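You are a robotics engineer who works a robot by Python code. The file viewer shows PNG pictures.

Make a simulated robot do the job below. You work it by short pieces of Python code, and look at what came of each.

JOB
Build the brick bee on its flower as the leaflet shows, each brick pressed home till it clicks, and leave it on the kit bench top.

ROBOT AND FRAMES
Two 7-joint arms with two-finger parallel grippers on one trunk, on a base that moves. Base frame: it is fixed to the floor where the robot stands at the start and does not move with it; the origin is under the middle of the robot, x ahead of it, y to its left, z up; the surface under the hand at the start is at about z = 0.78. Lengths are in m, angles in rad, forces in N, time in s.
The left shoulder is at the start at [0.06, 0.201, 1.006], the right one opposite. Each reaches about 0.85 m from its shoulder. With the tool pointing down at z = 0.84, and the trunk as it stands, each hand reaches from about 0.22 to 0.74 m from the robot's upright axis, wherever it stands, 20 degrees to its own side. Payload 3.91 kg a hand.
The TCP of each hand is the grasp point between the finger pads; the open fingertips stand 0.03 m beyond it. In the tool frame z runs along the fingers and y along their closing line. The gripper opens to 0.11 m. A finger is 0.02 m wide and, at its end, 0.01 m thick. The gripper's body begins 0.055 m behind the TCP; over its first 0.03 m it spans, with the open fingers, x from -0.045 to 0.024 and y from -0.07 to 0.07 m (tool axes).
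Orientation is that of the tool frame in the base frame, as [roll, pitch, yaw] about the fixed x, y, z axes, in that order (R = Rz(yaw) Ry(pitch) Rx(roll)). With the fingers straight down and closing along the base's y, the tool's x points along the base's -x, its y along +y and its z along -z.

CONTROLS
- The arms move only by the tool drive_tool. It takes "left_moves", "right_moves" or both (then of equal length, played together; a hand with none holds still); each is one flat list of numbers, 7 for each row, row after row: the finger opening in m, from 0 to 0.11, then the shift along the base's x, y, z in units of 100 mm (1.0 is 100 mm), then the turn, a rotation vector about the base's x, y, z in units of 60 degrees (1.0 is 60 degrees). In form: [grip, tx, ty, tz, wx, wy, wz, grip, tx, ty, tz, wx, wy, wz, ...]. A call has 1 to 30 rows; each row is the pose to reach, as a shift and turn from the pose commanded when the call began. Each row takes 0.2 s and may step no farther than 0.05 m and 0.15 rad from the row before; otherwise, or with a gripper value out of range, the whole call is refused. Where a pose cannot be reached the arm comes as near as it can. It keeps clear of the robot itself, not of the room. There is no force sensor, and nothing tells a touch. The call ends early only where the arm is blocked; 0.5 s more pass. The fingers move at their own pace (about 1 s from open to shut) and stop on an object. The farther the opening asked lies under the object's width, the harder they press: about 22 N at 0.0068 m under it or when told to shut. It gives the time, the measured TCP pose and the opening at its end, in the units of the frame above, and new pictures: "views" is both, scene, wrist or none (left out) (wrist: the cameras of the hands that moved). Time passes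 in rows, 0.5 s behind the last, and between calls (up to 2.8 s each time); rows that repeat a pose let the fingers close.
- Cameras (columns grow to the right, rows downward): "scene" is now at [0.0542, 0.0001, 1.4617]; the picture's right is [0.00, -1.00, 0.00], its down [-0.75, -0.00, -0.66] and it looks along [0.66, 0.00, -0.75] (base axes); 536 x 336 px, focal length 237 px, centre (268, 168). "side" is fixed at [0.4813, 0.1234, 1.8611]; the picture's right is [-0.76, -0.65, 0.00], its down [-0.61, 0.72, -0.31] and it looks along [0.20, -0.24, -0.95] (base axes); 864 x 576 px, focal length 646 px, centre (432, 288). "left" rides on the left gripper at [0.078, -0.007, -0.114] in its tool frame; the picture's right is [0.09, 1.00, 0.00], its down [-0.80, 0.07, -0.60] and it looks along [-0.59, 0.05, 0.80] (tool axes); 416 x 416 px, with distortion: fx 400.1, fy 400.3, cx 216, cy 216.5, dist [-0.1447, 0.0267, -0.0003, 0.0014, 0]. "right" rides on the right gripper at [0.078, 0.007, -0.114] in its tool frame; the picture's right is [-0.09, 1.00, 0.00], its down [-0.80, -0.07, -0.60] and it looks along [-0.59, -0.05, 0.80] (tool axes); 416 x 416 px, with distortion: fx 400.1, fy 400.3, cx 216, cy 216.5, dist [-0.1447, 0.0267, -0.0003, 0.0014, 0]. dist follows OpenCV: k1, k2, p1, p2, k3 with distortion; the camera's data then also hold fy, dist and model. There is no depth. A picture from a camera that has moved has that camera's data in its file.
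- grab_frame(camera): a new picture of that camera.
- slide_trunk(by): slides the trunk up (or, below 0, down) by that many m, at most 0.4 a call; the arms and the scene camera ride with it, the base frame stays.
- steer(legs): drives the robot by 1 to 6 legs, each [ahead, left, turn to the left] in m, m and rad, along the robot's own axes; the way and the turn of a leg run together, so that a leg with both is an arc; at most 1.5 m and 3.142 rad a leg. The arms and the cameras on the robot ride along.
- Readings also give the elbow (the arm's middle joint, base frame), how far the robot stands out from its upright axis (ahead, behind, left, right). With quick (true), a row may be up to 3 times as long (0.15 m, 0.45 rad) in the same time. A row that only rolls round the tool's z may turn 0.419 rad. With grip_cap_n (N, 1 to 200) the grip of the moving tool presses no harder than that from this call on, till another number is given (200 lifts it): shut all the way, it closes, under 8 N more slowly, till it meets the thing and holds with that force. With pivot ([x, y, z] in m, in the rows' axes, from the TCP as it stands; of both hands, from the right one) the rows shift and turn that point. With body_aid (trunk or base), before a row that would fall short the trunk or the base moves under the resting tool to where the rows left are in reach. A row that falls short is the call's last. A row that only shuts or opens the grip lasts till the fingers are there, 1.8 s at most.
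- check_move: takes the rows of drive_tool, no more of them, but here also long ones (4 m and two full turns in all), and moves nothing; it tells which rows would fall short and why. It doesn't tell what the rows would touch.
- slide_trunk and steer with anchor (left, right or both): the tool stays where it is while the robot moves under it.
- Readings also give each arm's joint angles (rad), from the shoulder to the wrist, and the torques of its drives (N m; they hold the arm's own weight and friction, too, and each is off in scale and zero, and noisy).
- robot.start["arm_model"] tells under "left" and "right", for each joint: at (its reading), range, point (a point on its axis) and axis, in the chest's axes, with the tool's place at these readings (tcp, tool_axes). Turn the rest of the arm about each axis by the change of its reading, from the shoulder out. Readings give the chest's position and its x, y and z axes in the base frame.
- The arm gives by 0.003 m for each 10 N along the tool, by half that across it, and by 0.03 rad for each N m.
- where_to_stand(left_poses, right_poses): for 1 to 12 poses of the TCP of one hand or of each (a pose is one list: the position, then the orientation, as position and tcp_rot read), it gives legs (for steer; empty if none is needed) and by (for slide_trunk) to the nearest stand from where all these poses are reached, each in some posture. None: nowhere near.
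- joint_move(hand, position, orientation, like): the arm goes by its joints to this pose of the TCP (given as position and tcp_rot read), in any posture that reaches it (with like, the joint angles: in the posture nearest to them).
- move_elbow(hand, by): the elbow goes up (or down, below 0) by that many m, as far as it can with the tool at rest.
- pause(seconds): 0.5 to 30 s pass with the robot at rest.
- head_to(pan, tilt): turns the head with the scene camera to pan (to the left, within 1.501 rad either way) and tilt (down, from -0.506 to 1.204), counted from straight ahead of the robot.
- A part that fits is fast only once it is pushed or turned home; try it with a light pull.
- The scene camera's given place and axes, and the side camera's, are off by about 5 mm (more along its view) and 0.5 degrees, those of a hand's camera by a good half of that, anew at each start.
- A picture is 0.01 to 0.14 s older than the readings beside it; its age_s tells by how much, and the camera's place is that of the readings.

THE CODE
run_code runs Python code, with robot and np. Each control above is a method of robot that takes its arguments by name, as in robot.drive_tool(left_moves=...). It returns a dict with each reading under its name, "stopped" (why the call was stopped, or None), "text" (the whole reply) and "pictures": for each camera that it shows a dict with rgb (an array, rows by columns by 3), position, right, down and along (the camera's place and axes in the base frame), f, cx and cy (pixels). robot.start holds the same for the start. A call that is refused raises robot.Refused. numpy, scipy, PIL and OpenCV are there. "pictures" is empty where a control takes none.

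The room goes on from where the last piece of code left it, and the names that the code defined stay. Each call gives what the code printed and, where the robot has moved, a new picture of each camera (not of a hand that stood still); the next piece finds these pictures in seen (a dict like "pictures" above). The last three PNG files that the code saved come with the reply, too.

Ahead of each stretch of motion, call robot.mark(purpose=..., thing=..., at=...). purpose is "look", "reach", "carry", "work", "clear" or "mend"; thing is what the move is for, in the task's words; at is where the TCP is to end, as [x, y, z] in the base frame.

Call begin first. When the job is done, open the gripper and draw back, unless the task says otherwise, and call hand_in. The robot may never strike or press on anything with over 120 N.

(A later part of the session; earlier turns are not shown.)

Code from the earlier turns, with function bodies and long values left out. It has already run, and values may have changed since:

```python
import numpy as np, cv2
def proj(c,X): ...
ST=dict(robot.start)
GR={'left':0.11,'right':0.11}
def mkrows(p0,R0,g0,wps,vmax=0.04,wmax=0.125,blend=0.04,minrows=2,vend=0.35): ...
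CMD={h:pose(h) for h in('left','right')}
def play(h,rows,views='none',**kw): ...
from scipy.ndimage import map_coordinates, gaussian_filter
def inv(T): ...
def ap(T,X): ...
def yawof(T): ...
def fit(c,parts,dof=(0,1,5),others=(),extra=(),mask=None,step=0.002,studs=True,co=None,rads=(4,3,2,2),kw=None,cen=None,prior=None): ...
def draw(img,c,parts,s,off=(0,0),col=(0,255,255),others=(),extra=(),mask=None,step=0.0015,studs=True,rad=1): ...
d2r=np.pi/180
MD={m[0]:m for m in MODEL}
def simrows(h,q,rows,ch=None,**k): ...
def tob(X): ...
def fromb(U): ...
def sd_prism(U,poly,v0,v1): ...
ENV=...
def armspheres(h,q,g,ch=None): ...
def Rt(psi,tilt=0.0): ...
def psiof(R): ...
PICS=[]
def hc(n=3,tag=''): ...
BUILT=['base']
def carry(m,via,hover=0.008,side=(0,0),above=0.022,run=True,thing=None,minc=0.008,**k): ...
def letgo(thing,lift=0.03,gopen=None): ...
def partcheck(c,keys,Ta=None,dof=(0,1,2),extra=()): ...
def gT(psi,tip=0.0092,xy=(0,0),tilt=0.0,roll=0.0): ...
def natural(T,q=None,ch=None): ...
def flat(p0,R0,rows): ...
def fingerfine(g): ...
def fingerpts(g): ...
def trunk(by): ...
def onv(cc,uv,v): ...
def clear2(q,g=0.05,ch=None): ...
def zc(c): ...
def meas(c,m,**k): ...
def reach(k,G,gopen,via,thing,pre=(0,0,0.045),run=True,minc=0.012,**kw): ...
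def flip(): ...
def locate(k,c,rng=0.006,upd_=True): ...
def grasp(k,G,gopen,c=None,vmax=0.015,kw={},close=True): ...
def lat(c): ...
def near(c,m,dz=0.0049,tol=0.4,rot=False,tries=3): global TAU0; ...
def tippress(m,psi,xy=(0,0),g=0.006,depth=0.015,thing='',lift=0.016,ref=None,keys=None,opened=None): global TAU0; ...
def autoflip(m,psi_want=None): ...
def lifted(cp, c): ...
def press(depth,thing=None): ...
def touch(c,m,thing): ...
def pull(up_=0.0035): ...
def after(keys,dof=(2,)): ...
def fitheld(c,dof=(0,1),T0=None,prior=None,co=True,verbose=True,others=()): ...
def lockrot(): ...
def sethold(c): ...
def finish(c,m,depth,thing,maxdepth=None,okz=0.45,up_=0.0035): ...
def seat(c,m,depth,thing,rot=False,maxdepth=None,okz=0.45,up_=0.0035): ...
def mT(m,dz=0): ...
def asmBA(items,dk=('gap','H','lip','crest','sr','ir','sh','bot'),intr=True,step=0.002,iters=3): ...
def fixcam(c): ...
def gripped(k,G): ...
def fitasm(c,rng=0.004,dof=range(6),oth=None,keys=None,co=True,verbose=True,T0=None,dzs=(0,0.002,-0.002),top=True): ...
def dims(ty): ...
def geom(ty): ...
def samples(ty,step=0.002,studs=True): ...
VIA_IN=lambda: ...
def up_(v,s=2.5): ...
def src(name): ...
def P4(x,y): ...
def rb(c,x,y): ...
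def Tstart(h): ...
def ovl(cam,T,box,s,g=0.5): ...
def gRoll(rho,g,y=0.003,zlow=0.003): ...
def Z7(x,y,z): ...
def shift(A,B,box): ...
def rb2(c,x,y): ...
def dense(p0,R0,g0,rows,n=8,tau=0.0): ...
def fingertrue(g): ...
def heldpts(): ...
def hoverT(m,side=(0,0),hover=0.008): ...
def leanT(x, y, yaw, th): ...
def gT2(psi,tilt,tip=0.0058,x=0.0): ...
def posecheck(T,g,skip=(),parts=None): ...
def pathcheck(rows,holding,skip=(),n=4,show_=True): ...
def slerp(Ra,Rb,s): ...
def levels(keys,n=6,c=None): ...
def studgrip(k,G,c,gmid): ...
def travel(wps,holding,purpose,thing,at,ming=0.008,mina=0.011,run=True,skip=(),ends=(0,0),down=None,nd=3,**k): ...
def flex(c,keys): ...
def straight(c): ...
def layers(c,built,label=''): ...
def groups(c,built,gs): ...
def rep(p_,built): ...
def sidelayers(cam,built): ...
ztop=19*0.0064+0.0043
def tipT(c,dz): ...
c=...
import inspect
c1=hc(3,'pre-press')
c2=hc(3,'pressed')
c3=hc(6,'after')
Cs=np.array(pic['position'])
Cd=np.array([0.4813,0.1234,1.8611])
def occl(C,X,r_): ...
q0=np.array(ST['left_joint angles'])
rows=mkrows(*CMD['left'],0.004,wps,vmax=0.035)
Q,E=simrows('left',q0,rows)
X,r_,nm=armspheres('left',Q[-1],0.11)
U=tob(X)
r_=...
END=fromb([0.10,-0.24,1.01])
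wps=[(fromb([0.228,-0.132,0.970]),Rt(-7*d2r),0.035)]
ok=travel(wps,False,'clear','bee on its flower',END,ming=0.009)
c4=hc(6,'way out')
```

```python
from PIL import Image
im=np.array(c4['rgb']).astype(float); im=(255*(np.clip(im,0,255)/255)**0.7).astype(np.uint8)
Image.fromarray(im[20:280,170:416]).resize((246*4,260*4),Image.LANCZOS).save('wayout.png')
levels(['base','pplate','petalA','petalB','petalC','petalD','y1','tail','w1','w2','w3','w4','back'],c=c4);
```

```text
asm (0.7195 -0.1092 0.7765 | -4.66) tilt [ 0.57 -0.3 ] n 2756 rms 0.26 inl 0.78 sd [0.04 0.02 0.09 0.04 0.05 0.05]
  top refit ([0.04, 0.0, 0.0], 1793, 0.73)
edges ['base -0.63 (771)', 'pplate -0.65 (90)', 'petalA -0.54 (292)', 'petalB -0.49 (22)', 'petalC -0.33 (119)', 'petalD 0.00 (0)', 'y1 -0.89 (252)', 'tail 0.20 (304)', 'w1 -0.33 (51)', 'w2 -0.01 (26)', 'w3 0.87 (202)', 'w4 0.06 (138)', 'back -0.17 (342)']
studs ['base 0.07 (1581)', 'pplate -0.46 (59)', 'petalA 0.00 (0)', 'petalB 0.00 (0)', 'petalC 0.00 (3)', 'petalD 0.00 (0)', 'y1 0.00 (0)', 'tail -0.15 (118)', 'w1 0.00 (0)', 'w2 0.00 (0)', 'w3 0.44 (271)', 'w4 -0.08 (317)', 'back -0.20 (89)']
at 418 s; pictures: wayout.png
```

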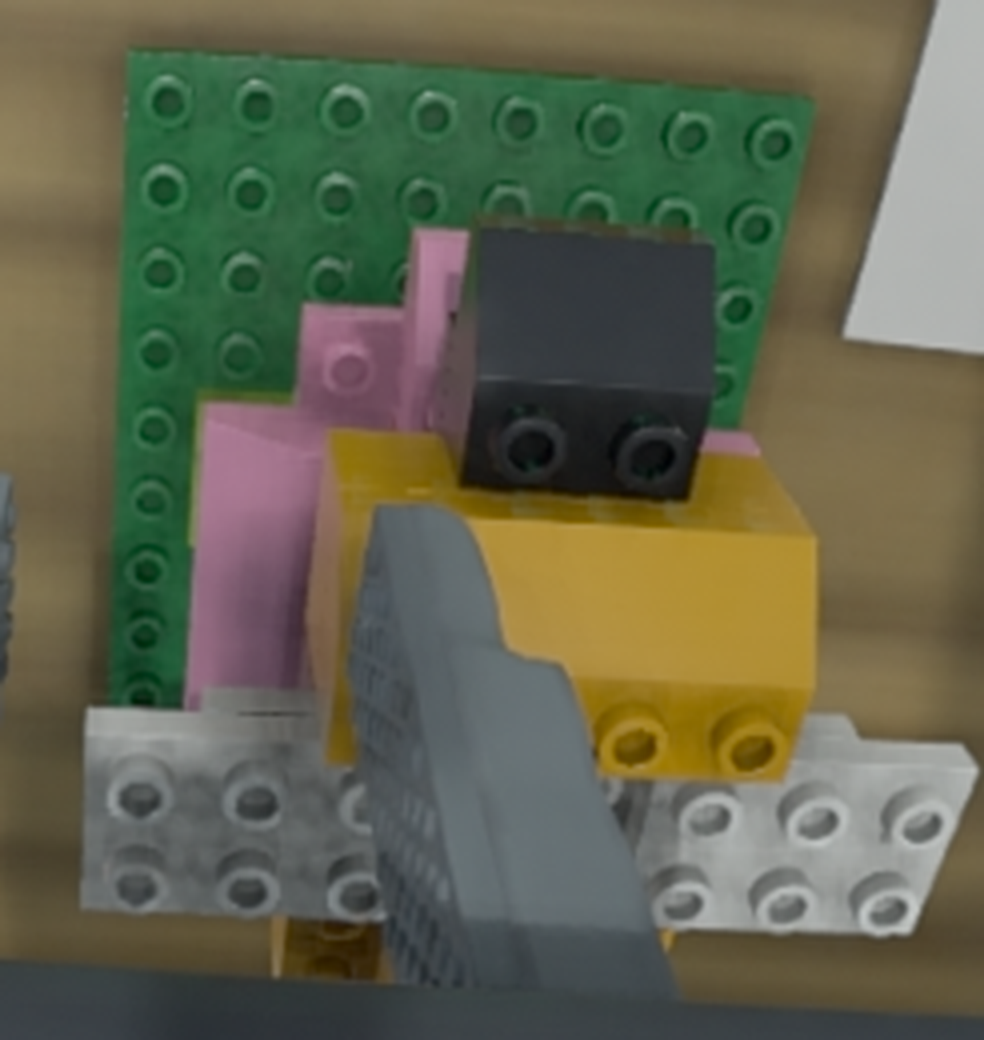

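```python
c5=hc(16,'way out 16'); c5['Ta']=fitasm(c5,oth=[])
for k in ['bplate','k1','y1','y2','tail','chin','w1','w2','w3','w4','head','back']: print(k,MD[k], np.round(mT(MD[k])[:3,3]*1e3,1))
im=np.array(c5['rgb']).astype(float); im=(255*(np.clip(im,0,255)/255)**0.8).astype(np.uint8)
A=Image.fromarray(im[175:255,183:273]).resize((90*8,80*8),Image.BICUBIC); B=Image.fromarray(im[180:260,326:416]).resize((90*8,80*8),Image.BICUBIC)
W=Image.new('RGB',(1440,640)); W.paste(A,(0,0)); W.paste(B,(720,0)); W.save('wings.png')
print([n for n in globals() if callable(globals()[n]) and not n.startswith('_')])
```

```text
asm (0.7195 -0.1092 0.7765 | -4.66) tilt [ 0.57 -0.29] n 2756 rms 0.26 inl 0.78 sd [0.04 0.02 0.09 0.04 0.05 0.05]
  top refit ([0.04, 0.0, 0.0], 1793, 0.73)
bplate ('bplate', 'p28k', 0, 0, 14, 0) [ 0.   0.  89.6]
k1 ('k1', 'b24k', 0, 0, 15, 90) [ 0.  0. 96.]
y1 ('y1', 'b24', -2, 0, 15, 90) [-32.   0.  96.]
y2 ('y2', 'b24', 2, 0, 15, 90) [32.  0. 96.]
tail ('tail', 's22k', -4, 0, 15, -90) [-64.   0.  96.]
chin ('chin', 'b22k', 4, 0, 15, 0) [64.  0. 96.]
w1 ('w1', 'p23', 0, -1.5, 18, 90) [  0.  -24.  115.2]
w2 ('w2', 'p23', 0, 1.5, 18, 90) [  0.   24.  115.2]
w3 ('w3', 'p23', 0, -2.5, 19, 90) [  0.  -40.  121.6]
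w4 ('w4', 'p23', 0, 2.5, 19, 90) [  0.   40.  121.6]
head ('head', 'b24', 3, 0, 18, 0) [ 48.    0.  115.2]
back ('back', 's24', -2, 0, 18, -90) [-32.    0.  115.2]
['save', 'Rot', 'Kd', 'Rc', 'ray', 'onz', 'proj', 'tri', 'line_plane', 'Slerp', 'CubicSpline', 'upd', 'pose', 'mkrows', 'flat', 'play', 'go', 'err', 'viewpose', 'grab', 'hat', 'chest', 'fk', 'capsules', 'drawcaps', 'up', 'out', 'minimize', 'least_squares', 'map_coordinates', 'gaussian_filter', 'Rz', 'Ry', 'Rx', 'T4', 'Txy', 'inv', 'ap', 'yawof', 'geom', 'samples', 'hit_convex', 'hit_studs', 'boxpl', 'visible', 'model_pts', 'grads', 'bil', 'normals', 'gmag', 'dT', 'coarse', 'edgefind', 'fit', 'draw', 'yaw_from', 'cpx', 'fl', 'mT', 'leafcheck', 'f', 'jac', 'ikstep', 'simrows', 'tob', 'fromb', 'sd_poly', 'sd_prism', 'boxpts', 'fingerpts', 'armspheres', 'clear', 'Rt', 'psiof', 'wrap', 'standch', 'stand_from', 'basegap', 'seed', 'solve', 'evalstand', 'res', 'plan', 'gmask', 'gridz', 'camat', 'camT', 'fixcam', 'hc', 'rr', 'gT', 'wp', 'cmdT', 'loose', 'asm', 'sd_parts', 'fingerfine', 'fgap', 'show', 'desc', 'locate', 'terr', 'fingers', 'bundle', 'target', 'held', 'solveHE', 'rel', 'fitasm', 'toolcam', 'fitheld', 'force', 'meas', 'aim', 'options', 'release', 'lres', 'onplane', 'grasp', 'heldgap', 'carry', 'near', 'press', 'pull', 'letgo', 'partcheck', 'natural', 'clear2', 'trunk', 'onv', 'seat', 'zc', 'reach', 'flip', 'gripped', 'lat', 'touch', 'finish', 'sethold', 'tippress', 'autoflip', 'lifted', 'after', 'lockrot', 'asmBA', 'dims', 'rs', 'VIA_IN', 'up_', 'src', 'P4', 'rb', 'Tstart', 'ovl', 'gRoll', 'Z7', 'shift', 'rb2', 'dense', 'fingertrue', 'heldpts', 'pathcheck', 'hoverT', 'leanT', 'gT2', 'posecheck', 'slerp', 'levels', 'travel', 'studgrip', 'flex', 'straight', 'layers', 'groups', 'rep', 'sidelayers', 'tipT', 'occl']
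at 418 s; pictures: wings.png
```

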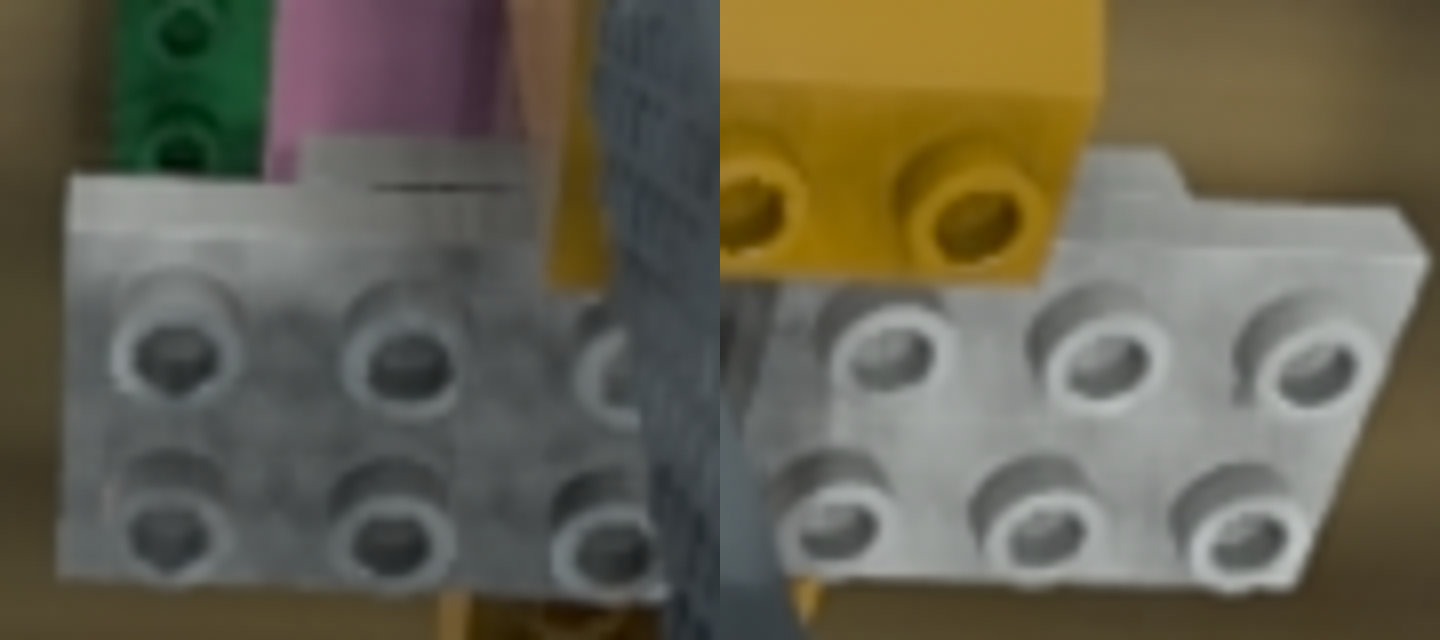

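```python
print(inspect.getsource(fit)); 
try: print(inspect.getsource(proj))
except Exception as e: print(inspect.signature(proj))
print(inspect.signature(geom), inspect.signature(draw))
tiles=[]
for cc_ in (c,c1,c2,c3,c5):
    im=np.array(cc_['rgb']).astype(np.float32); Ta=cc_['Ta']
    ys=np.arange(-0.07,0.07,0.0001); zs=np.arange(0.1315,0.1115,-0.0001)
    Y,Z=np.meshgrid(ys,zs); P=ap(Ta,np.c_[np.full(Y.size,-0.0159),Y.ravel(),Z.ravel()])
    uv=proj(cc_,P); uv=np.array(uv)[:,:2]
    t=np.stack([map_coordinates(im[...,k],[uv[:,1],uv[:,0]],order=3,mode='nearest') for k in range(3)],-1).reshape(Y.shape+(3,))
    t=np.clip((t-40)*1.7,0,255)
    for z in (0.1152,0.1216,0.128):
        i=int(round((0.1315-z)/0.0001)); t[i,::12]=(255,0,0); t[i,1::12]=(255,0,0)
    tiles.append(t)
Image.fromarray(np.vstack(tiles).astype(np.uint8)).save('rect.png')
```

```text
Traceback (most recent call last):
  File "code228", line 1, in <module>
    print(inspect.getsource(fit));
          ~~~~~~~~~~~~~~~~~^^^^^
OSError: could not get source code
at 418 s; pictures: none, as the robot has not moved
```

```python
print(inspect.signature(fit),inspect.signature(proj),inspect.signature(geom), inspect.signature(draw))
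print(proj(c5,ap(c5['Ta'],np.array([[0,0,0.12],[0,-0.04,0.128]]))))
tiles=[]
for cc_ in (c,c1,c2,c3,c5):
    im=np.array(cc_['rgb']).astype(np.float32); Ta=cc_['Ta']
    ys=np.arange(-0.07,0.07,0.0001); zs=np.arange(0.1315,0.1115,-0.0001)
    Y,Z=np.meshgrid(ys,zs); P=ap(Ta,np.c_[np.full(Y.size,-0.0159),Y.ravel(),Z.ravel()])
    uv=proj(cc_,P); uv=np.array(uv)[:,:2]
    t=np.stack([map_coordinates(im[...,k],[uv[:,1],uv[:,0]],order=3,mode='nearest') for k in range(3)],-1).reshape(Y.shape+(3,))
    t=np.clip((t-40)*1.7,0,255)
    for z in (0.1152,0.1216,0.128):
        i=int(round((0.1315-z)/0.0001)); t[i,::12]=(255,0,0); t[i,1::12]=(255,0,0)
    tiles.append(t)
Image.fromarray(np.vstack(tiles).astype(np.uint8)).save('rect.png')
```

```text
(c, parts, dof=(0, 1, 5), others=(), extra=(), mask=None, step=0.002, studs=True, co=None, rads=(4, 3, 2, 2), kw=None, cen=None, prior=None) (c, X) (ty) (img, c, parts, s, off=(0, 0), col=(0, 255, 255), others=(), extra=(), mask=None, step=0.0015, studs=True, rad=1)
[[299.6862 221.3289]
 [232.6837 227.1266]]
at 418 s; pictures: rect.png
```

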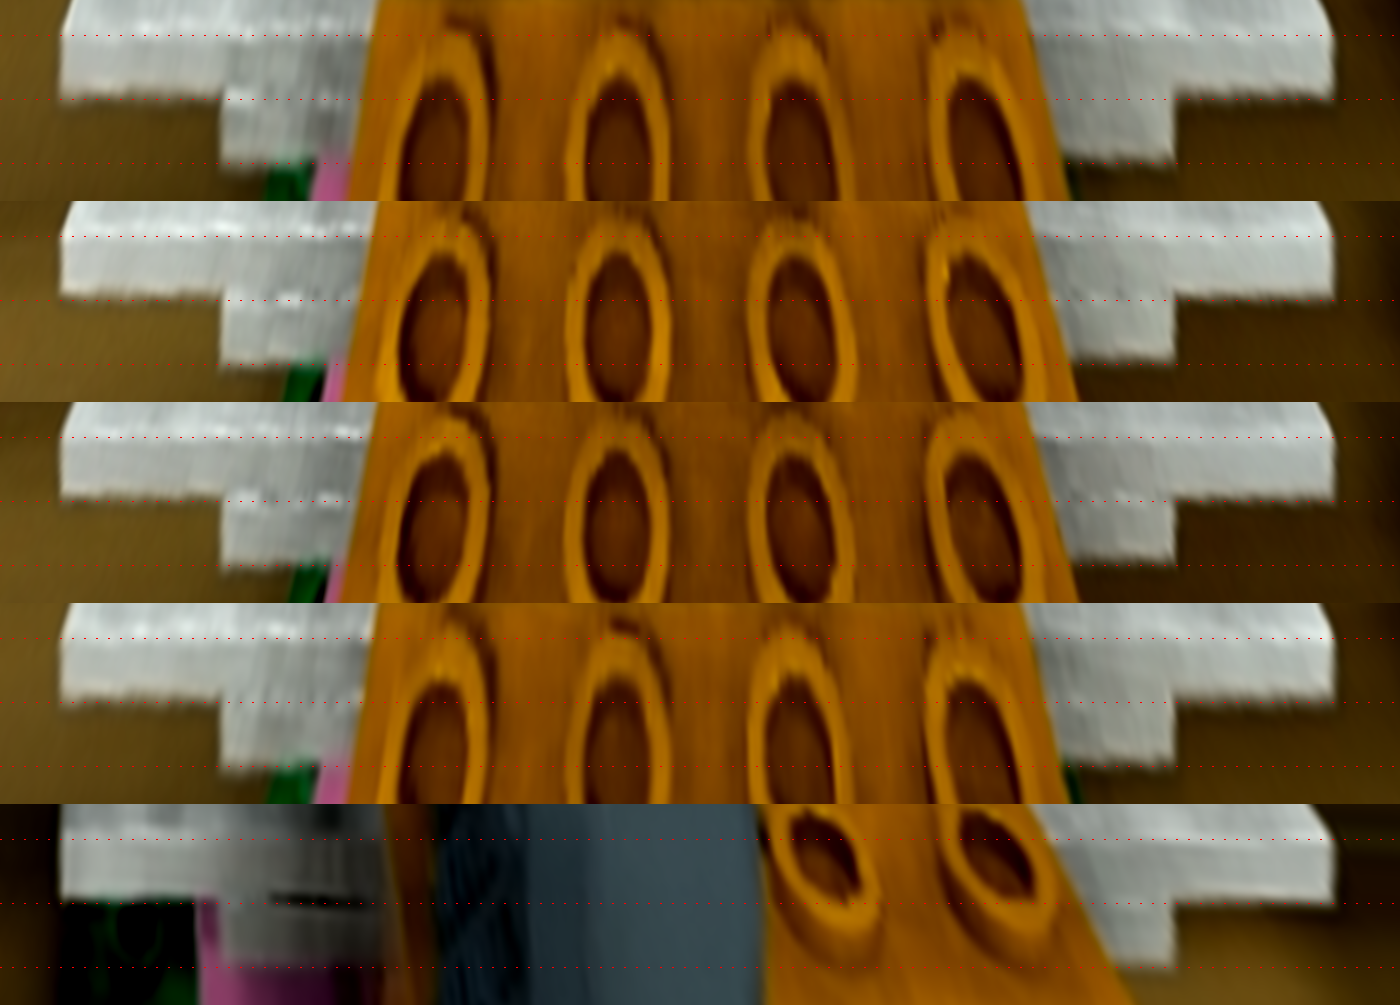

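```python
def iscam(v): return isinstance(v,dict) and 'rgb' in v and 'tool' in v
def walk(o,path,depth=0,seen_=set()):
    if id(o) in seen_: return
    if iscam(o): seen_.add(id(o)); FOUND.append((path,o)); return
    if depth>3: return
    if isinstance(o,dict) and len(o)<500:
        seen_.add(id(o))
        for k,v in list(o.items()):
            if isinstance(v,(dict,list,tuple)): walk(v,path+'[%r]'%(k,),depth+1,seen_)
    elif isinstance(o,(list,tuple)) and len(o)<1000:
        for i,v in enumerate(o):
            if isinstance(v,(dict,list,tuple)): walk(v,path+'[%d]'%i,depth+1,seen_)
FOUND=[]; s_=set()
for n,v in list(globals().items()):
    if n in('FOUND','__builtins__','s_'): continue
    if isinstance(v,(dict,list,tuple)): walk(v,n,0,s_)
print(len(FOUND))
for p,o in FOUND:
    if p.startswith('JOB') and not any(k in p for k in ("'w1'","'w2'","'w3'","'w4'","'head'","'back'")): continue
    if 'Ta' in o: print(p,o.get('tag'),'cam in model',(ap(inv(o['Ta']),np.array([o['position']]))[0]*1e3).round(0),'g %.3f'%o['g'])
```

```text
[  7. -80. 183.] g 0.062
PICS[33] touch stem2 cam in model [  7. -80. 182.] g 0.062
PICS[34] press stem2 cam in model [  7. -80. 179.] g 0.063
PICS[35] pull stem2 cam in model [  7. -80. 179.] g 0.063
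PICS[39] hover pplate cam in model [-82.  -8. 203.] g 0.063
PICS[40] near pplate cam in model [-81.  -7. 200.] g 0.063
PICS[41] touch pplate cam in model [-81.  -7. 199.] g 0.063
PICS[42] touch pplate cam in model [-81.  -7. 199.] g 0.063
PICS[43] press pplate cam in model [-82.  -7. 198.] g 0.063
PICS[44] press pplate cam in model [-82.  -6. 195.] g 0.063
PICS[45] press pplate cam in model [-82.  -7. 192.] g 0.063
PICS[46] pull pplate cam in model [-82.  -6. 192.] g 0.063
PICS[47] above pplate cam in model [-80.  -7. 207.] g 0.006
PICS[48] tip pplate cam in model [-81.  -6. 204.] g 0.006
PICS[51] hover orange cam in model [-80.  -6. 214.] g 0.031
PICS[52] near orange cam in model [-79.  -6. 210.] g 0.031
PICS[53] touch orange cam in model [-79.  -6. 209.] g 0.031
PICS[54] press orange cam in model [-80.  -6. 205.] g 0.031
PICS[55] pull orange cam in model [-80.  -6. 205.] g 0.031
PICS[58] hover petalB cam in model [ -6. 132. 205.] g 0.063
PICS[59] near petalB cam in model [ -5. 124. 202.] g 0.063
PICS[60] touch petalB cam in model [ -6. 124. 201.] g 0.063
PICS[61] press petalB cam in model [ -6. 123. 198.] g 0.063
PICS[62] pull petalB cam in model [ -6. 123. 198.] g 0.063
PICS[65] hover petalA cam in model [ -6.  44. 214.] g 0.063
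PICS[66] near petalA cam in model [ -6.  49. 212.] g 0.063
PICS[67] touch petalA cam in model [ -6.  49. 210.] g 0.063
PICS[68] press petalA cam in model [ -7.  50. 206.] g 0.063
PICS[69] pull petalA cam in model [ -7.  51. 206.] g 0.063
PICS[72] hover petalC cam in model [-130.   -7.  214.] g 0.031
PICS[73] near petalC cam in model [-124.   -5.  211.] g 0.031
PICS[74] touch petalC cam in model [-125.   -6.  209.] g 0.031
PICS[75] press petalC cam in model [-125.   -7.  206.] g 0.031
PICS[76] pull petalC cam in model [-127.   -7.  205.] g 0.031
PICS[77] after petalC cam in model [-124.   -6.  238.] g 0.044
PICS[80] hover petalD cam in model [-30.  -5. 213.] g 0.031
PICS[81] near petalD cam in model [-35.  -6. 211.] g 0.031
PICS[82] touch petalD cam in model [-35.  -6. 208.] g 0.031
PICS[83] press petalD cam in model [-35.  -7. 205.] g 0.031
PICS[84] pull petalD cam in model [-34.  -7. 206.] g 0.031
PICS[85] after petalD cam in model [-35.  -6. 238.] g 0.045
PICS[88] hover legs cam in model [-80.  -4. 232.] g 0.030
PICS[89] near legs cam in model [-79.  -5. 228.] g 0.030
PICS[90] touch legs cam in model [-78.  -5. 227.] g 0.030
PICS[91] press legs cam in model [-78.  -6. 223.] g 0.030
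PICS[92] pull legs cam in model [-79.  -6. 223.] g 0.030
PICS[93] after legs cam in model [-78.  -6. 252.] g 0.044
PICS[97] hover bplate cam in model [-80.  -4. 246.] g 0.031
PICS[98] near bplate cam in model [-81.  -6. 243.] g 0.031
PICS[99] touch bplate cam in model [-81.  -6. 241.] g 0.031
PICS[100] press bplate cam in model [-81.  -6. 237.] g 0.031
PICS[101] pull bplate cam in model [-81.  -6. 237.] g 0.031
PICS[104] hover k1 cam in model [-80.  -5. 257.] g 0.062
PICS[105] near k1 cam in model [-79.  -6. 254.] g 0.062
PICS[106] touch k1 cam in model [-80.  -6. 252.] g 0.062
PICS[107] press k1 cam in model [-80.  -6. 249.] g 0.062
PICS[108] pull k1 cam in model [-80.  -6. 249.] g 0.062
PICS[111] hover y1 cam in model [-116.   -6.  257.] g 0.063
PICS[112] near y1 cam in model [-111.   -7.  254.] g 0.063
PICS[113] touch y1 cam in model [-111.   -7.  253.] g 0.063
PICS[114] press y1 cam in model [-111.   -7.  249.] g 0.063
PICS[115] pull y1 cam in model [-111.   -7.  249.] g 0.063
PICS[116] after y1 cam in model [-111.   -6.  280.] g 0.077
PICS[119] hover y2 cam in model [-43.  -5. 257.] g 0.063
PICS[120] near y2 cam in model [-46.  -6. 254.] g 0.063
PICS[121] near y2 cam in model [-47.  -6. 254.] g 0.063
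PICS[122] touch y2 cam in model [-47.  -6. 252.] g 0.063
PICS[123] press y2 cam in model [-48.  -6. 249.] g 0.063
PICS[124] pull y2 cam in model [-48.  -6. 249.] g 0.063
PICS[125] after y2 cam in model [-48.  -6. 276.] g 0.076
PICS[128] hover chin cam in model [-13.  -2. 256.] g 0.031
PICS[129] near chin cam in model [-17.  -6. 255.] g 0.031
PICS[130] near chin cam in model [-18.  -6. 254.] g 0.031
PICS[131] touch chin cam in model [-18.  -5. 252.] g 0.031
PICS[132] press chin cam in model [-19.  -6. 250.] g 0.031
PICS[133] press chin cam in model [-19.  -6. 250.] g 0.031
PICS[135] pull chin cam in model [-17.  -6. 251.] g 0.031
PICS[136] after chin cam in model [-18.  -6. 262.] g 0.045
PICS[140] above tail cam in model [-146.   -3.  284.] g 0.031
PICS[141] hover tail cam in model [-143.   -7.  258.] g 0.031
PICS[142] near tail cam in model [-139.   -7.  253.] g 0.031
PICS[143] touch tail cam in model [-140.   -6.  251.] g 0.031
PICS[144] press tail cam in model [-140.   -6.  248.] g 0.031
PICS[145] pull tail cam in model [-141.   -6.  248.] g 0.031
PICS[146] after tail cam in model [-139.   -6.  281.] g 0.046
PICS[150] hover chin cam in model [-41.  -6. 238.] g 0.030
PICS[151] near chin cam in model [-46.  -7. 234.] g 0.030
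PICS[152] touch chin cam in model [-47.  -7. 232.] g 0.030
PICS[153] press chin cam in model [-47.  -7. 229.] g 0.030
PICS[154] pull chin cam in model [-46.  -7. 230.] g 0.030
PICS[155] after chin cam in model [-46.  -6. 262.] g 0.046
PICS[156] levels cam in model [-46.  -6. 261.] g 0.046
PICS[160] hover w2 cam in model [ -7.  96. 278.] g 0.025
PICS[161] near w2 cam in model [ -7.  95. 273.] g 0.025
PICS[162] touch w2 cam in model [ -6.  95. 272.] g 0.025
PICS[163] press w2 cam in model [ -7.  95. 269.] g 0.025
PICS[164] pull w2 cam in model [ -7.  95. 269.] g 0.025
PICS[168] hover w1 cam in model [ -7.  60. 279.] g 0.025
PICS[169] near w1 cam in model [ -5.  63. 274.] g 0.025
PICS[170] near w1 cam in model [ -6.  63. 273.] g 0.025
PICS[171] touch w1 cam in model [ -7.  63. 273.] g 0.025
PICS[172] press w1 cam in model [ -7.  63. 269.] g 0.025
PICS[173] pull w1 cam in model [ -7.  63. 269.] g 0.025
PICS[174] levels cam in model [ -7.  63. 285.] g 0.031
PICS[178] hover w3 cam in model [-78. -44. 285.] g 0.041
PICS[179] near w3 cam in model [-80. -47. 280.] g 0.041
PICS[180] touch w3 cam in model [-80. -48. 279.] g 0.041
PICS[181] near w3 cam in model [-79. -45. 280.] g 0.041
PICS[182] touch w3 cam in model [-80. -45. 279.] g 0.041
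PICS[183] press w3 cam in model [-80. -44. 276.] g 0.041
PICS[184] pull w3 cam in model [-79. -46. 277.] g 0.041
PICS[189] hover w4 cam in model [ -7. 117. 283.] g 0.025
PICS[190] near w4 cam in model [ -7. 113. 279.] g 0.025
PICS[191] touch w4 cam in model [ -6. 113. 277.] g 0.025
PICS[192] press w4 cam in model [ -6. 112. 274.] g 0.025
PICS[193] pull w4 cam in model [ -6. 112. 274.] g 0.025
PICS[194] levels cam in model [ -6. 112. 292.] g 0.034
PICS[197] hover head cam in model [-28.  -4. 278.] g 0.030
PICS[198] near head cam in model [-36.  -6. 272.] g 0.030
PICS[199] touch head cam in model [-36.  -6. 271.] g 0.030
PICS[200] press head cam in model [-37.  -6. 267.] g 0.030
PICS[201] press head cam in model [-36.  -6. 267.] g 0.030
PICS[202] pull head cam in model [-36.  -7. 267.] g 0.030
PICS[203] levels cam in model [-37.  -6. 296.] g 0.050
PICS[206] hover back cam in model [-118.   -7.  274.] g 0.063
PICS[207] near back cam in model [-111.   -6.  269.] g 0.063
PICS[208] touch back cam in model [-110.   -7.  268.] g 0.063
PICS[209] press back cam in model [-111.   -6.  264.] g 0.063
PICS[210] pull back cam in model [-111.   -6.  263.] g 0.063
PICS[211] levels cam in model [-111.   -6.  296.] g 0.074
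PICS[213] pre-press cam in model [-81.  -7. 274.] g 0.005
PICS[214] pressed cam in model [-81.  -6. 272.] g 0.005
PICS[215] levels cam in model [-81.  -6. 272.] g 0.005
PICS[216] after cam in model [-81.  -7. 295.] g 0.005
PICS[217] way out cam in model [-139.  -56.  305.] g 0.035
PICS[218] way out 16 cam in model [-139.  -56.  305.] g 0.035
ct press leafA cam in model [-640. -172. -893.] g 0.031
at 418 s; pictures: none, as the robot has not moved
```

```python
def edgex(cc_,y0,y1,z,x0=-0.0159,half=0.0012):
    im=np.array(cc_['rgb']).astype(np.float32); g=im[...,2]*0.7+im[...,0]*0.3; Ta=cc_['Ta']
    xs=np.arange(-half,half+1e-9,0.00004); ys=np.arange(y0,y1,0.0002)
    X,Y=np.meshgrid(xs+x0,ys); uv=proj(cc_,ap(Ta,np.c_[X.ravel(),Y.ravel(),np.full(X.size,z)]))
    t=map_coordinates(g,[uv[:,1],uv[:,0]],order=1,mode='nearest').reshape(X.shape).mean(0)
    lo=t[:6].mean(); hi=t[-14:-6].mean(); h=(lo+hi)/2
    i=np.where((t[:-1]-h)*(t[1:]-h)<=0)[0]
    if len(i)==0 or abs(hi-lo)<25: return np.nan,hi-lo
    i=i[np.argmin(np.abs(xs[i]))]; return (xs[i]+(h-t[i])/(t[i+1]-t[i])*0.00004)*1e3,hi-lo
views=[(i,PICS[i]) for i in (183,184,197,198,199,200,202,203,206,207,208,209,210,211,213,214,216,218)]+[('c',c)]
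for i,v in views:
    C=ap(inv(v['Ta']),np.array([v['position']]))[0]; tn=(-0.016-C[0])/(C[2]-0.12)
    e3=edgex(v,-0.062,-0.050,0.1216); e1=edgex(v,-0.046,-0.040,0.1152); e4=edgex(v,0.050,0.062,0.1216); e2=edgex(v,0.040,0.046,0.1152)
    print(i,'%-12s'%v['tag'],'tan %.2f'%tn,'w3 %.2f w1 %.2f d %.2f | w4 %.2f w2 %.2f d %.2f'%(e3[0],e1[0],e3[0]-e1[0],e4[0],e2[0],e4[0]-e2[0]),'contr',[int(e[1]) for e in (e3,e1,e4,e2)])
T=[]
for i in (184,203,211,202):
    im=np.array(PICS[i]['rgb']); T.append(im)
Image.fromarray(np.vstack([np.hstack(T[:2]),np.hstack(T[2:])])).resize((1248,1248),Image.LANCZOS).save('old.png')
```

```text
183 press w3     tan 0.41 w3 0.28 w1 nan d nan | w4 nan w2 0.24 d nan contr [95, 20, 2, 95]
184 pull w3      tan 0.40 w3 0.35 w1 nan d nan | w4 nan w2 0.08 d nan contr [97, 21, 1, 97]
197 hover head   tan 0.08 w3 nan w1 nan d nan | w4 0.02 w2 nan d nan contr [0, 0, 95, -1]
198 near head    tan 0.13 w3 nan w1 nan d nan | w4 0.10 w2 0.08 d 0.02 contr [7, 0, 87, 78]
199 touch head   tan 0.13 w3 nan w1 nan d nan | w4 0.10 w2 0.09 d 0.01 contr [7, 0, 87, 80]
200 press head   tan 0.14 w3 0.20 w1 nan d nan | w4 0.12 w2 0.11 d 0.02 contr [34, 4, 88, 81]
202 pull head    tan 0.13 w3 nan w1 nan d nan | w4 0.12 w2 0.09 d 0.02 contr [23, 4, 89, 83]
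203 levels       tan 0.12 w3 nan w1 nan d nan | w4 0.02 w2 0.03 d -0.01 contr [0, 0, 95, 80]
206 hover back   tan 0.66 w3 nan w1 nan d nan | w4 nan w2 nan d nan contr [0, -8, 0, -6]
207 near back    tan 0.63 w3 nan w1 nan d nan | w4 nan w2 nan d nan contr [10, 0, 0, -14]
208 touch back   tan 0.64 w3 nan w1 nan d nan | w4 nan w2 nan d nan contr [10, 0, 0, -3]
209 press back   tan 0.66 w3 nan w1 nan d nan | w4 nan w2 nan d nan contr [10, -1, 0, 2]
210 pull back    tan 0.66 w3 nan w1 nan d nan | w4 nan w2 nan d nan contr [8, -3, 0, 0]
211 levels       tan 0.54 w3 nan w1 nan d nan | w4 nan w2 0.12 d nan contr [6, 17, -2, 39]
213 pre-press    tan 0.42 w3 0.20 w1 -0.01 d 0.21 | w4 0.15 w2 0.20 d -0.06 contr [74, 78, 92, 77]
214 pressed      tan 0.43 w3 0.18 w1 -0.01 d 0.19 | w4 0.12 w2 0.22 d -0.09 contr [70, 67, 89, 70]
216 after        tan 0.37 w3 0.14 w1 -0.09 d 0.23 | w4 0.12 w2 0.13 d -0.01 contr [79, 73, 89, 72]
218 way out 16   tan 0.66 w3 0.17 w1 nan d nan | w4 0.11 w2 0.11 d -0.00 contr [97, 8, 89, 36]
c above centre tan 0.37 w3 0.15 w1 -0.10 d 0.25 | w4 0.19 w2 0.10 d 0.08 contr [78, 83, 87, 67]
Traceback (most recent call last):
  File "code231", line 18, in <module>
    Image.fromarray(np.vstack([np.hstack(T[:2]),np.hstack(T[2:])])).resize((1248,1248),Image.LANCZOS).save('old.png')
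    ~~~~~~~~~~~~~~~^^^^^^^^^^^^^^^^^^^^^^^^^^^^^^^^^^^^^^^^^^^^^^^^
TypeError: Cannot handle this data type: (1, 1, 3), <f8
at 418 s; pictures: none, as the robot has not moved
```

```python
def edgex2(cc_,y0,y1,z,x0,half=0.0012):
    im=np.array(cc_['rgb']).astype(np.float32); g=im[...,2]*0.7+im[...,0]*0.3; Ta=cc_['Ta']
    xs=np.arange(-half,half+1e-9,0.00004); ys=np.arange(y0,y1,0.0002)
    X,Y=np.meshgrid(xs+x0,ys); uv=proj(cc_,ap(Ta,np.c_[X.ravel(),Y.ravel(),np.full(X.size,z)]))
    t=map_coordinates(g,[uv[:,1],uv[:,0]],order=1,mode='nearest').reshape(X.shape).mean(0)
    d=np.abs(np.gradient(t)); d=np.clip(d-0.4*d.max(),0,None)
    return ((d*xs).sum()/d.sum()*1e3 if abs(t[0]-t[-1])>20 else np.nan)
for i,v in views:
    C=ap(inv(v['Ta']),np.array([v['position']]))[0]; tn=(0.016-C[0])/(C[2]-0.128)
    o=[edgex2(v,a,b,0.128,0.0159) for a,b in((-0.062,-0.050),(-0.050,-0.038),(0.038,0.050),(0.050,0.062))]
    n_=[edgex2(v,a,b,0.1216,-0.0159) for a,b in((-0.062,-0.050),(0.050,0.062))]
    print(i,'%-12s'%v['tag'],'tan %.2f'%tn,'far w3',np.round(o[:2],2),'w4',np.round(o[2:],2),'| near',np.round(n_,2))
T=[np.clip(np.array(PICS[i]['rgb']),0,255).astype(np.uint8) for i in (184,203,211,202)]
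Image.fromarray(np.vstack([np.hstack(T[:2]),np.hstack(T[2:])])).resize((1248,1248),Image.LANCZOS).save('old.png')
```

```text
183 press w3     tan 0.65 far w3 [0.06 0.02] w4 [nan nan] | near [0.3 nan]
184 pull w3      tan 0.64 far w3 [0.19 0.22] w4 [nan nan] | near [0.38  nan]
197 hover head   tan 0.30 far w3 [-0.26 -0.27] w4 [-0.29 -0.33] | near [ nan 0.03]
198 near head    tan 0.36 far w3 [-0.2 -0.2] w4 [-0.29 -0.28] | near [ nan 0.09]
199 touch head   tan 0.36 far w3 [-0.2 -0.2] w4 [-0.31 -0.27] | near [ nan 0.09]
200 press head   tan 0.38 far w3 [-0.18 -0.16] w4 [-0.25 -0.32] | near [0.2  0.12]
202 pull head    tan 0.37 far w3 [-0.19 -0.17] w4 [-0.27 -0.33] | near [0.48 0.11]
203 levels       tan 0.32 far w3 [-0.15 -0.18] w4 [-0.29 -0.32] | near [ nan 0.03]
206 hover back   tan 0.92 far w3 [nan nan] w4 [-0.2  nan] | near [nan nan]
207 near back    tan 0.90 far w3 [nan nan] w4 [-0.15   nan] | near [nan nan]
208 touch back   tan 0.90 far w3 [nan nan] w4 [-0.24   nan] | near [nan nan]
209 press back   tan 0.93 far w3 [nan nan] w4 [-0.22   nan] | near [nan nan]
210 pull back    tan 0.94 far w3 [nan nan] w4 [0.06  nan] | near [nan nan]
211 levels       tan 0.75 far w3 [ nan 0.12] w4 [-0.36   nan] | near [nan nan]
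213 pre-press    tan 0.66 far w3 [-0.06 -0.15] w4 [-0.31 -0.35] | near [0.22 0.16]
214 pressed      tan 0.68 far w3 [-0.04 -0.13] w4 [-0.3  -0.31] | near [0.2  0.14]
216 after        tan 0.58 far w3 [-0.13 -0.11] w4 [-0.36 -0.38] | near [0.16 0.13]
218 way out 16   tan 0.88 far w3 [0.28 0.3 ] w4 [-0.27 -0.22] | near [0.26 0.16]
c above centre tan 0.57 far w3 [-0.13 -0.07] w4 [-0.37 -0.38] | near [0.17 0.21]
at 418 s; pictures: old.png
```

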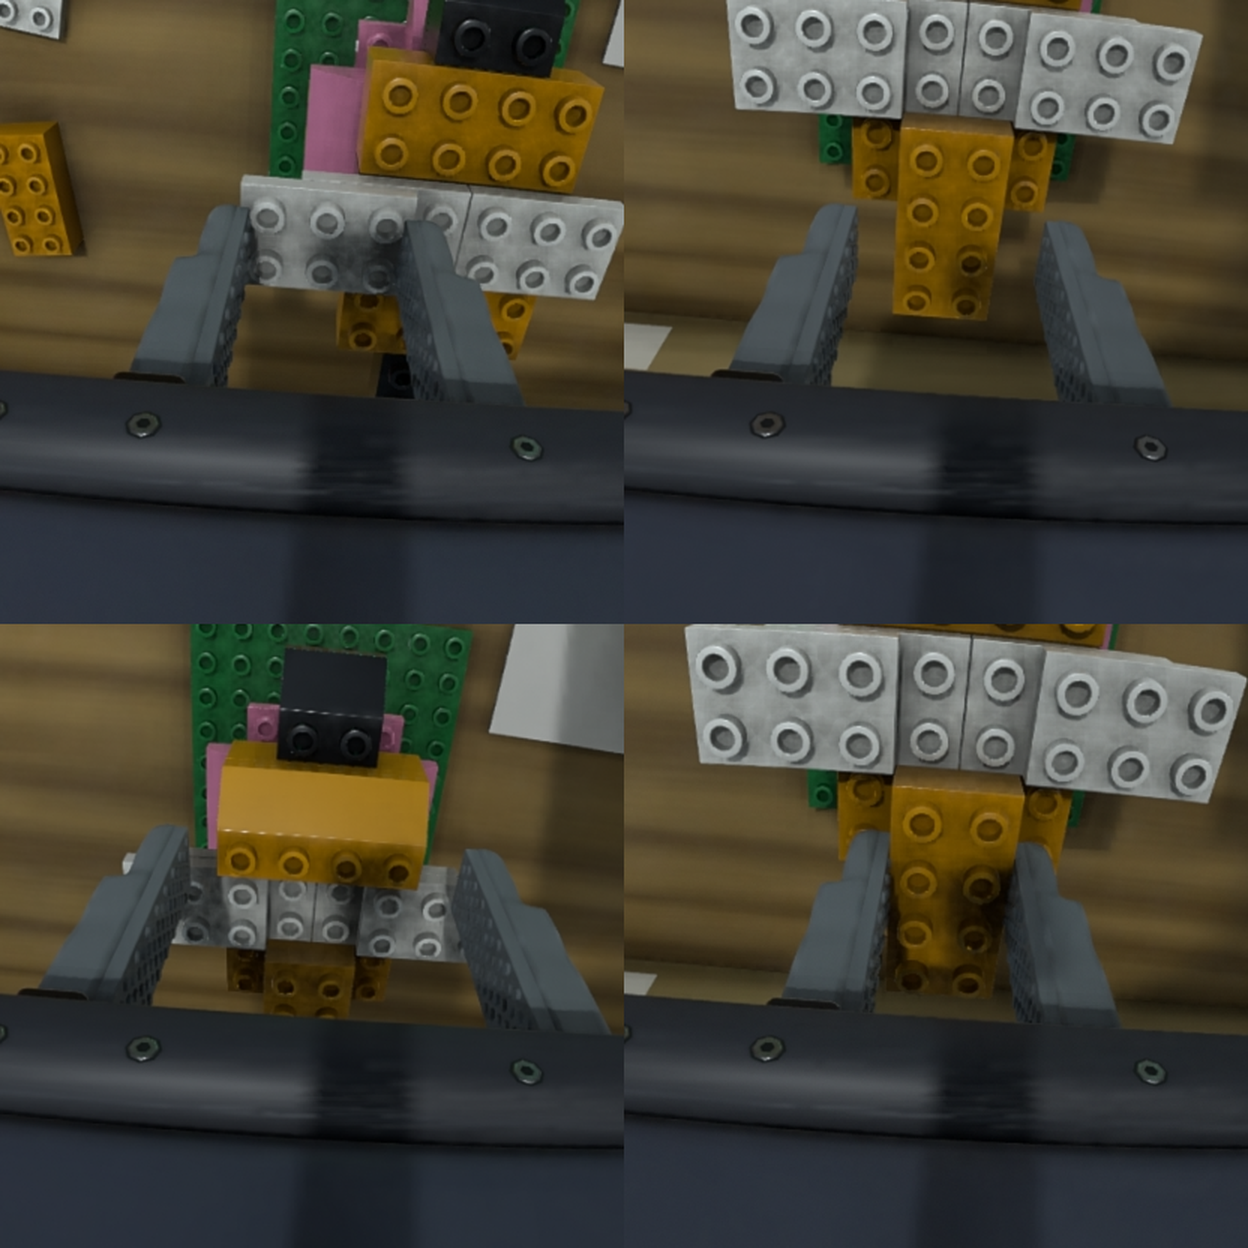

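```python
def ring(cc_,x,y,z):
    im=np.array(cc_['rgb']).astype(np.float32).mean(2); Ta=cc_['Ta']; cx=np.array([x,y]); th=np.arange(0,2*np.pi,np.pi/36); rs_=np.arange(0.0018,0.0042,0.00005)
    for it in range(3):
        R_,TH=np.meshgrid(rs_,th); P=np.c_[cx[0]+(R_*np.cos(TH)).ravel(),cx[1]+(R_*np.sin(TH)).ravel(),np.full(R_.size,z)]
        uv=proj(cc_,ap(Ta,P))
        if uv.min()<1 or uv.max()>414: return None
        t=map_coordinates(im,[uv[:,1],uv[:,0]],order=3,mode='nearest').reshape(R_.shape)
        d=np.gradient(gaussian_filter(t,(1,1.5),mode=('wrap','nearest')),axis=1); d=np.clip(d-0.5*d.max(1,keepdims=True),0,None)+1e-9
        r=(d*rs_).sum(1)/d.sum(1); A=np.c_[np.cos(th),np.sin(th),np.ones(len(th))]; w=np.ones(len(th))
        for j in range(5):
            s=np.linalg.lstsq(A*w[:,None],r*w,rcond=None)[0]; e=r-A@s; w=1/np.sqrt(1+(e/0.00012)**2)
        cx=cx+s[:2]
    return (cx[0]-x)*1e3,(cx[1]-y)*1e3,s[2]*1e3,np.sqrt((e**2).mean())*1e3
SH=ztop-0.1216; print(SH)
studs=[(x,y,(0.128 if abs(y)>0.016 else 0.1216)+SH) for y in (-0.056,-0.04,-0.024,-0.008,0.008,0.024,0.04,0.056) for x in (-0.008,0.008)]
OBS={}
for i in (197,198,199,200,202,203,206,207,208,210,211,213,214,216,218):
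    v=PICS[i]; C=ap(inv(v['Ta']),np.array([v['position']]))[0]; line=[]
    for s in studs:
        o=ring(v,*s)
        if o and o[3]<0.16 and 2.5<o[2]<3.5: OBS[i,s]=(o,(s[0]-C[0])/(C[2]-s[2]),(s[1]-C[1])/(C[2]-s[2])); line.append('%5.2f'%o[0])
        else: line.append('  .  ')
    print(i,'tan %.2f'%(-C[0]/(C[2]-0.13)),' '.join(a+'/'+b+' |' for a,b in zip(line[::2],line[1::2])))
```

```text
0.004300000000000012
197 tan 0.19   .  /-0.24 |   .  /-0.22 |   .  /-0.23 |   .  /-0.26 |   .  /-0.26 | -0.10/-0.20 | -0.10/-0.17 | -0.11/-0.17 |
198 tan 0.25 -0.19/-0.15 | -0.17/-0.15 | -0.18/-0.12 | -0.23/-0.33 | -0.17/-0.27 | -0.09/-0.15 | -0.11/-0.20 | -0.12/-0.20 |
199 tan 0.25 -0.18/-0.14 | -0.15/-0.14 | -0.16/-0.14 | -0.21/-0.34 | -0.19/-0.27 | -0.11/-0.19 | -0.09/-0.16 | -0.10/-0.20 |
200 tan 0.27 -0.14/-0.12 | -0.13/-0.14 | -0.11/-0.10 | -0.20/-0.26 | -0.15/-0.28 | -0.05/-0.15 | -0.06/-0.16 | -0.06/-0.12 |
202 tan 0.26 -0.14/-0.12 | -0.13/-0.15 | -0.12/-0.13 | -0.18/-0.25 | -0.16/-0.27 | -0.04/-0.13 | -0.03/-0.17 | -0.07/-0.16 |
203 tan 0.22 -0.16/-0.10 | -0.17/-0.12 | -0.14/-0.12 | -0.22/-0.29 | -0.17/-0.26 | -0.11/-0.16 | -0.09/-0.18 | -0.13/-0.20 |
206 tan 0.82   .  /  .   |   .  /  .   |  0.07/ 0.07 |   .  /  .   |   .  /-0.38 | -0.18/-0.23 |   .  /-0.39 |   .  /  .   |
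207 tan 0.80   .  /  .   |   .  /  .   |   .  /  .   |   .  /-0.32 |   .  /-0.50 |   .  /-0.28 |   .  /-0.41 |   .  /  .   |
208 tan 0.80   .  /  .   |   .  /  .   |   .  /  .   |   .  /  .   |   .  /-0.42 | -0.09/-0.35 |   .  /-0.40 |   .  /  .   |
210 tan 0.83   .  /  .   |   .  /  .   |   .  / 0.17 |   .  /  .   |   .  /-0.49 | -0.29/-0.36 |   .  /-0.34 |   .  /  .   |
211 tan 0.67   .  /  .   |   .  / 0.01 | -0.05/-0.18 | -0.21/-0.34 |   .  /-0.33 | -0.31/-0.45 | -0.37/-0.42 |   .  /  .   |
213 tan 0.56 -0.13/-0.09 | -0.11/-0.07 | -0.11/-0.14 |   .  /  .   |   .  /  .   | -0.16/  .   | -0.21/-0.31 | -0.19/-0.33 |
214 tan 0.57 -0.15/-0.13 | -0.16/-0.04 | -0.17/-0.11 |   .  /  .   |   .  /  .   | -0.26/  .   | -0.27/-0.31 | -0.23/-0.23 |
216 tan 0.49 -0.19/-0.12 | -0.17/-0.15 | -0.06/-0.19 | -0.26/  .   | -0.27/  .   | -0.17/-0.14 | -0.22/-0.29 | -0.24/-0.32 |
218 tan 0.79  0.02/ 0.06 |  0.02/ 0.02 |   .  / 0.06 |   .  /  .   |   .  /  .   | -0.31/  .   | -0.37/-0.42 | -0.42/-0.50 |
at 418 s; pictures: none, as the robot has not moved
```

```python
def table(studs,idx):
    print('     ',' '.join('%4d,%3d'%(s[0]*1e3,s[1]*1e3) for s in studs))
    for i in idx:
        v=PICS[i]
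        if 'Ta' not in v: continue
        C=ap(inv(v['Ta']),np.array([v['position']]))[0]; line=[]
        for s in studs:
            o=ring(v,*s)
            line.append('%8.2f'%o[0] if o and o[3]<0.22 and 2.5<o[2]<3.5 else '     .  ')
        s=studs[0]; print(i,' ',' '.join(line),' tan %.2f'%((s[0]-C[0])/(C[2]-s[2])),v['tag'])
zh=0.1344+SH; zb=0.1152+SH
table([(0.024,-0.008,zh),(0.024,0.008,zh),(0.04,-0.008,zh),(0.04,0.008,zh),(0.056,-0.008,zh),(0.072,-0.008,zh),(0.072,0.008,zh),(0.04,-0.024,zb),(0.04,0.024,zb),(0.008,-0.008,0.1216+SH),(0.008,0.008,0.1216+SH),(0.008,0.024,0.128+SH)],(200,202,203,210,211,213,214,216,218))
table([(-0.024,-0.024,zh),(-0.024,-0.008,zh),(-0.024,0.008,zh),(-0.024,0.024,zh),(-0.008,-0.008,0.1216+SH),(-0.008,0.008,0.1216+SH),(-0.008,0.024,0.128+SH),(-0.008,0.04,0.128+SH),(-0.008,-0.04,0.128+SH)],(209,210,211,213,214,216,218))
table([(-0.056,-0.008,zb),(-0.056,0.008,zb),(-0.04,-0.008,zb),(-0.04,0.008,zb),(-0.024,-0.008,zb),(-0.024,0.008,zb)],(144,145,146,178,179,180,181,182,183,184,211,216,218))
```

```text
24, -8   24,  8   40, -8   40,  8   56, -8   72, -8   72,  8   40,-24   40, 24    8, -8    8,  8    8, 24
200      -0.51    -0.50    -0.49    -0.44    -0.30    -0.07    -0.14      .        .      -0.26    -0.28    -0.15  tan 0.47 press head
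202      -0.34    -0.31    -0.45    -0.36    -0.42    -0.42    -0.44      .        .      -0.25    -0.27    -0.13  tan 0.47 pull head
203      -0.26    -0.28    -0.30    -0.31    -0.38    -0.53    -0.23    -0.36    -0.48    -0.29    -0.26    -0.16  tan 0.39 levels
210        .        .        .        .        .        .        .        .        .      -0.24    -0.49    -0.36  tan 1.08 pull back
211      -0.60    -0.39      .        .        .        .        .      -0.13    -0.38    -0.34    -0.33    -0.45  tan 0.85 levels
213        .        .        .        .        .        .        .        .        .        .        .        .    tan 0.78 pre-press
214        .        .        .        .        .        .        .        .        .        .        .        .    tan 0.79 pressed
216        .        .        .        .        .        .        .        .        .        .        .      -0.14  tan 0.67 after
218        .        .        .        .        .        .        .        .        .        .        .        .    tan 0.98 way out 16
       -24,-24  -24, -8  -24,  8  -24, 24   -8, -8   -8,  8   -8, 24   -8, 40   -8,-40
209      -0.39    -0.46    -0.49    -0.46      .        .      -0.24      .        .    tan 0.69 press back
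210      -0.39    -0.50    -0.35    -0.41      .        .      -0.29      .        .    tan 0.70 pull back
211      -0.44    -0.40    -0.39    -0.43    -0.21      .      -0.31    -0.37      .    tan 0.55 levels
213      -0.34    -0.30    -0.35    -0.32      .        .      -0.16    -0.21    -0.11  tan 0.42 pre-press
214      -0.32    -0.30    -0.35    -0.34      .        .      -0.26    -0.27    -0.16  tan 0.43 pressed
216      -0.36    -0.34    -0.30    -0.34    -0.26    -0.27    -0.17    -0.22    -0.17  tan 0.36 after
218        .        .      -0.42    -0.40      .        .      -0.31    -0.37     0.02  tan 0.69 way out 16
       -56, -8  -56,  8  -40, -8  -40,  8  -24, -8  -24,  8
144        .      -0.09    -0.13    -0.19    -0.15    -0.28  tan 0.65 press tail
145      -0.46    -0.10     0.03    -0.09     0.04    -0.10  tan 0.66 pull tail
146      -0.26    -0.24    -0.12    -0.06    -0.16    -0.27  tan 0.52 after tail
178        .        .      -0.19    -0.22    -0.27    -0.29  tan 0.13 hover w3
179        .      -0.36    -0.19    -0.23    -0.31    -0.29  tan 0.15 near w3
180        .        .      -0.19    -0.25    -0.30    -0.28  tan 0.15 touch w3
181        .      -0.30    -0.21    -0.23    -0.27    -0.28  tan 0.14 near w3
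182        .      -0.29    -0.18    -0.24    -0.34    -0.29  tan 0.15 touch w3
183        .        .      -0.17    -0.17    -0.23    -0.28  tan 0.15 press w3
184        .        .      -0.17    -0.19    -0.19    -0.26  tan 0.14 pull w3
211      -0.30      .        .        .        .        .    tan 0.31 levels
216        .        .        .        .        .        .    tan 0.14 after
218      -0.49    -0.44      .        .        .        .    tan 0.45 way out 16
at 418 s; pictures: none, as the robot has not moved
```

```python
T1=tipT(c3,0.0064); print(T1[:3,3])
Th=T1.copy(); Th[2,3]=0.9605
Tn=T1.copy(); Tn[2,3]+=0.002
rows=mkrows(*CMD['left'],GR['left'],[(Th[:3,3],Th[:3,:3],0.039)],vmax=0.03)
p,R,g=rows[-1]
for s in (0.1,0.4,0.78,1.0): rows.append((p+(Tn[:3,3]-p)*s,R,g))
gaps,worst,e_=pathcheck(rows,False)
print(np.round(gaps*1e3,1))
if gaps[:len(rows)-3].min()>0.0085 and gaps.min()>0.001:
    robot.mark(purpose='work',thing='wing tips of the bee (press home)',at=[float(x) for x in T1[:3,3]])
    r=play('left',rows); print(r['stopped'],ST['left_position'],ST['left_gripper_width'])
    TAU0=np.array(ST['left_joint torques'])
    c6=hc(4,'over tips'); c6['Ta']=fitasm(c6,oth=[]); print(inv(c6['Ta'])@c6['tool']@np.array([0,0,0.0334,1]), (yawof(c6['Ta'])-psiof(c6['tool'][:3,:3]))/d2r)
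```

```text
[ 0.7206 -0.1097  0.9431]
rows 8 ikerr 0.0000 lim 0.82 q [ 0.59  0.22 -0.38  1.74 -0.15  0.91  0.48]
 gaps [19, 16, 13, 12, 11, 9, 4, 3, 3, 3, 3]
 arm {'shelf': (0.0304, 'fore2', 3)}
[19.3 16.  12.7 11.6 10.8  9.2  4.1  2.6  2.6  2.6  2.6]
None [0.7209, -0.1104, 0.9457] 0.038
asm (0.7208 -0.1080 0.7780 | -4.84) tilt [ 0.64 -0.25] n 1822 rms 0.26 inl 0.78 sd [0.04 0.02 0.06 0.04 0.06 0.05]
  top refit ([0.01, 0.0, -0.0], 2269, 0.76)
[ 0.0005 -0.0001  0.1345  1.    ] 0.18395679612019114
at 420 s; pictures: scene, left, side
```

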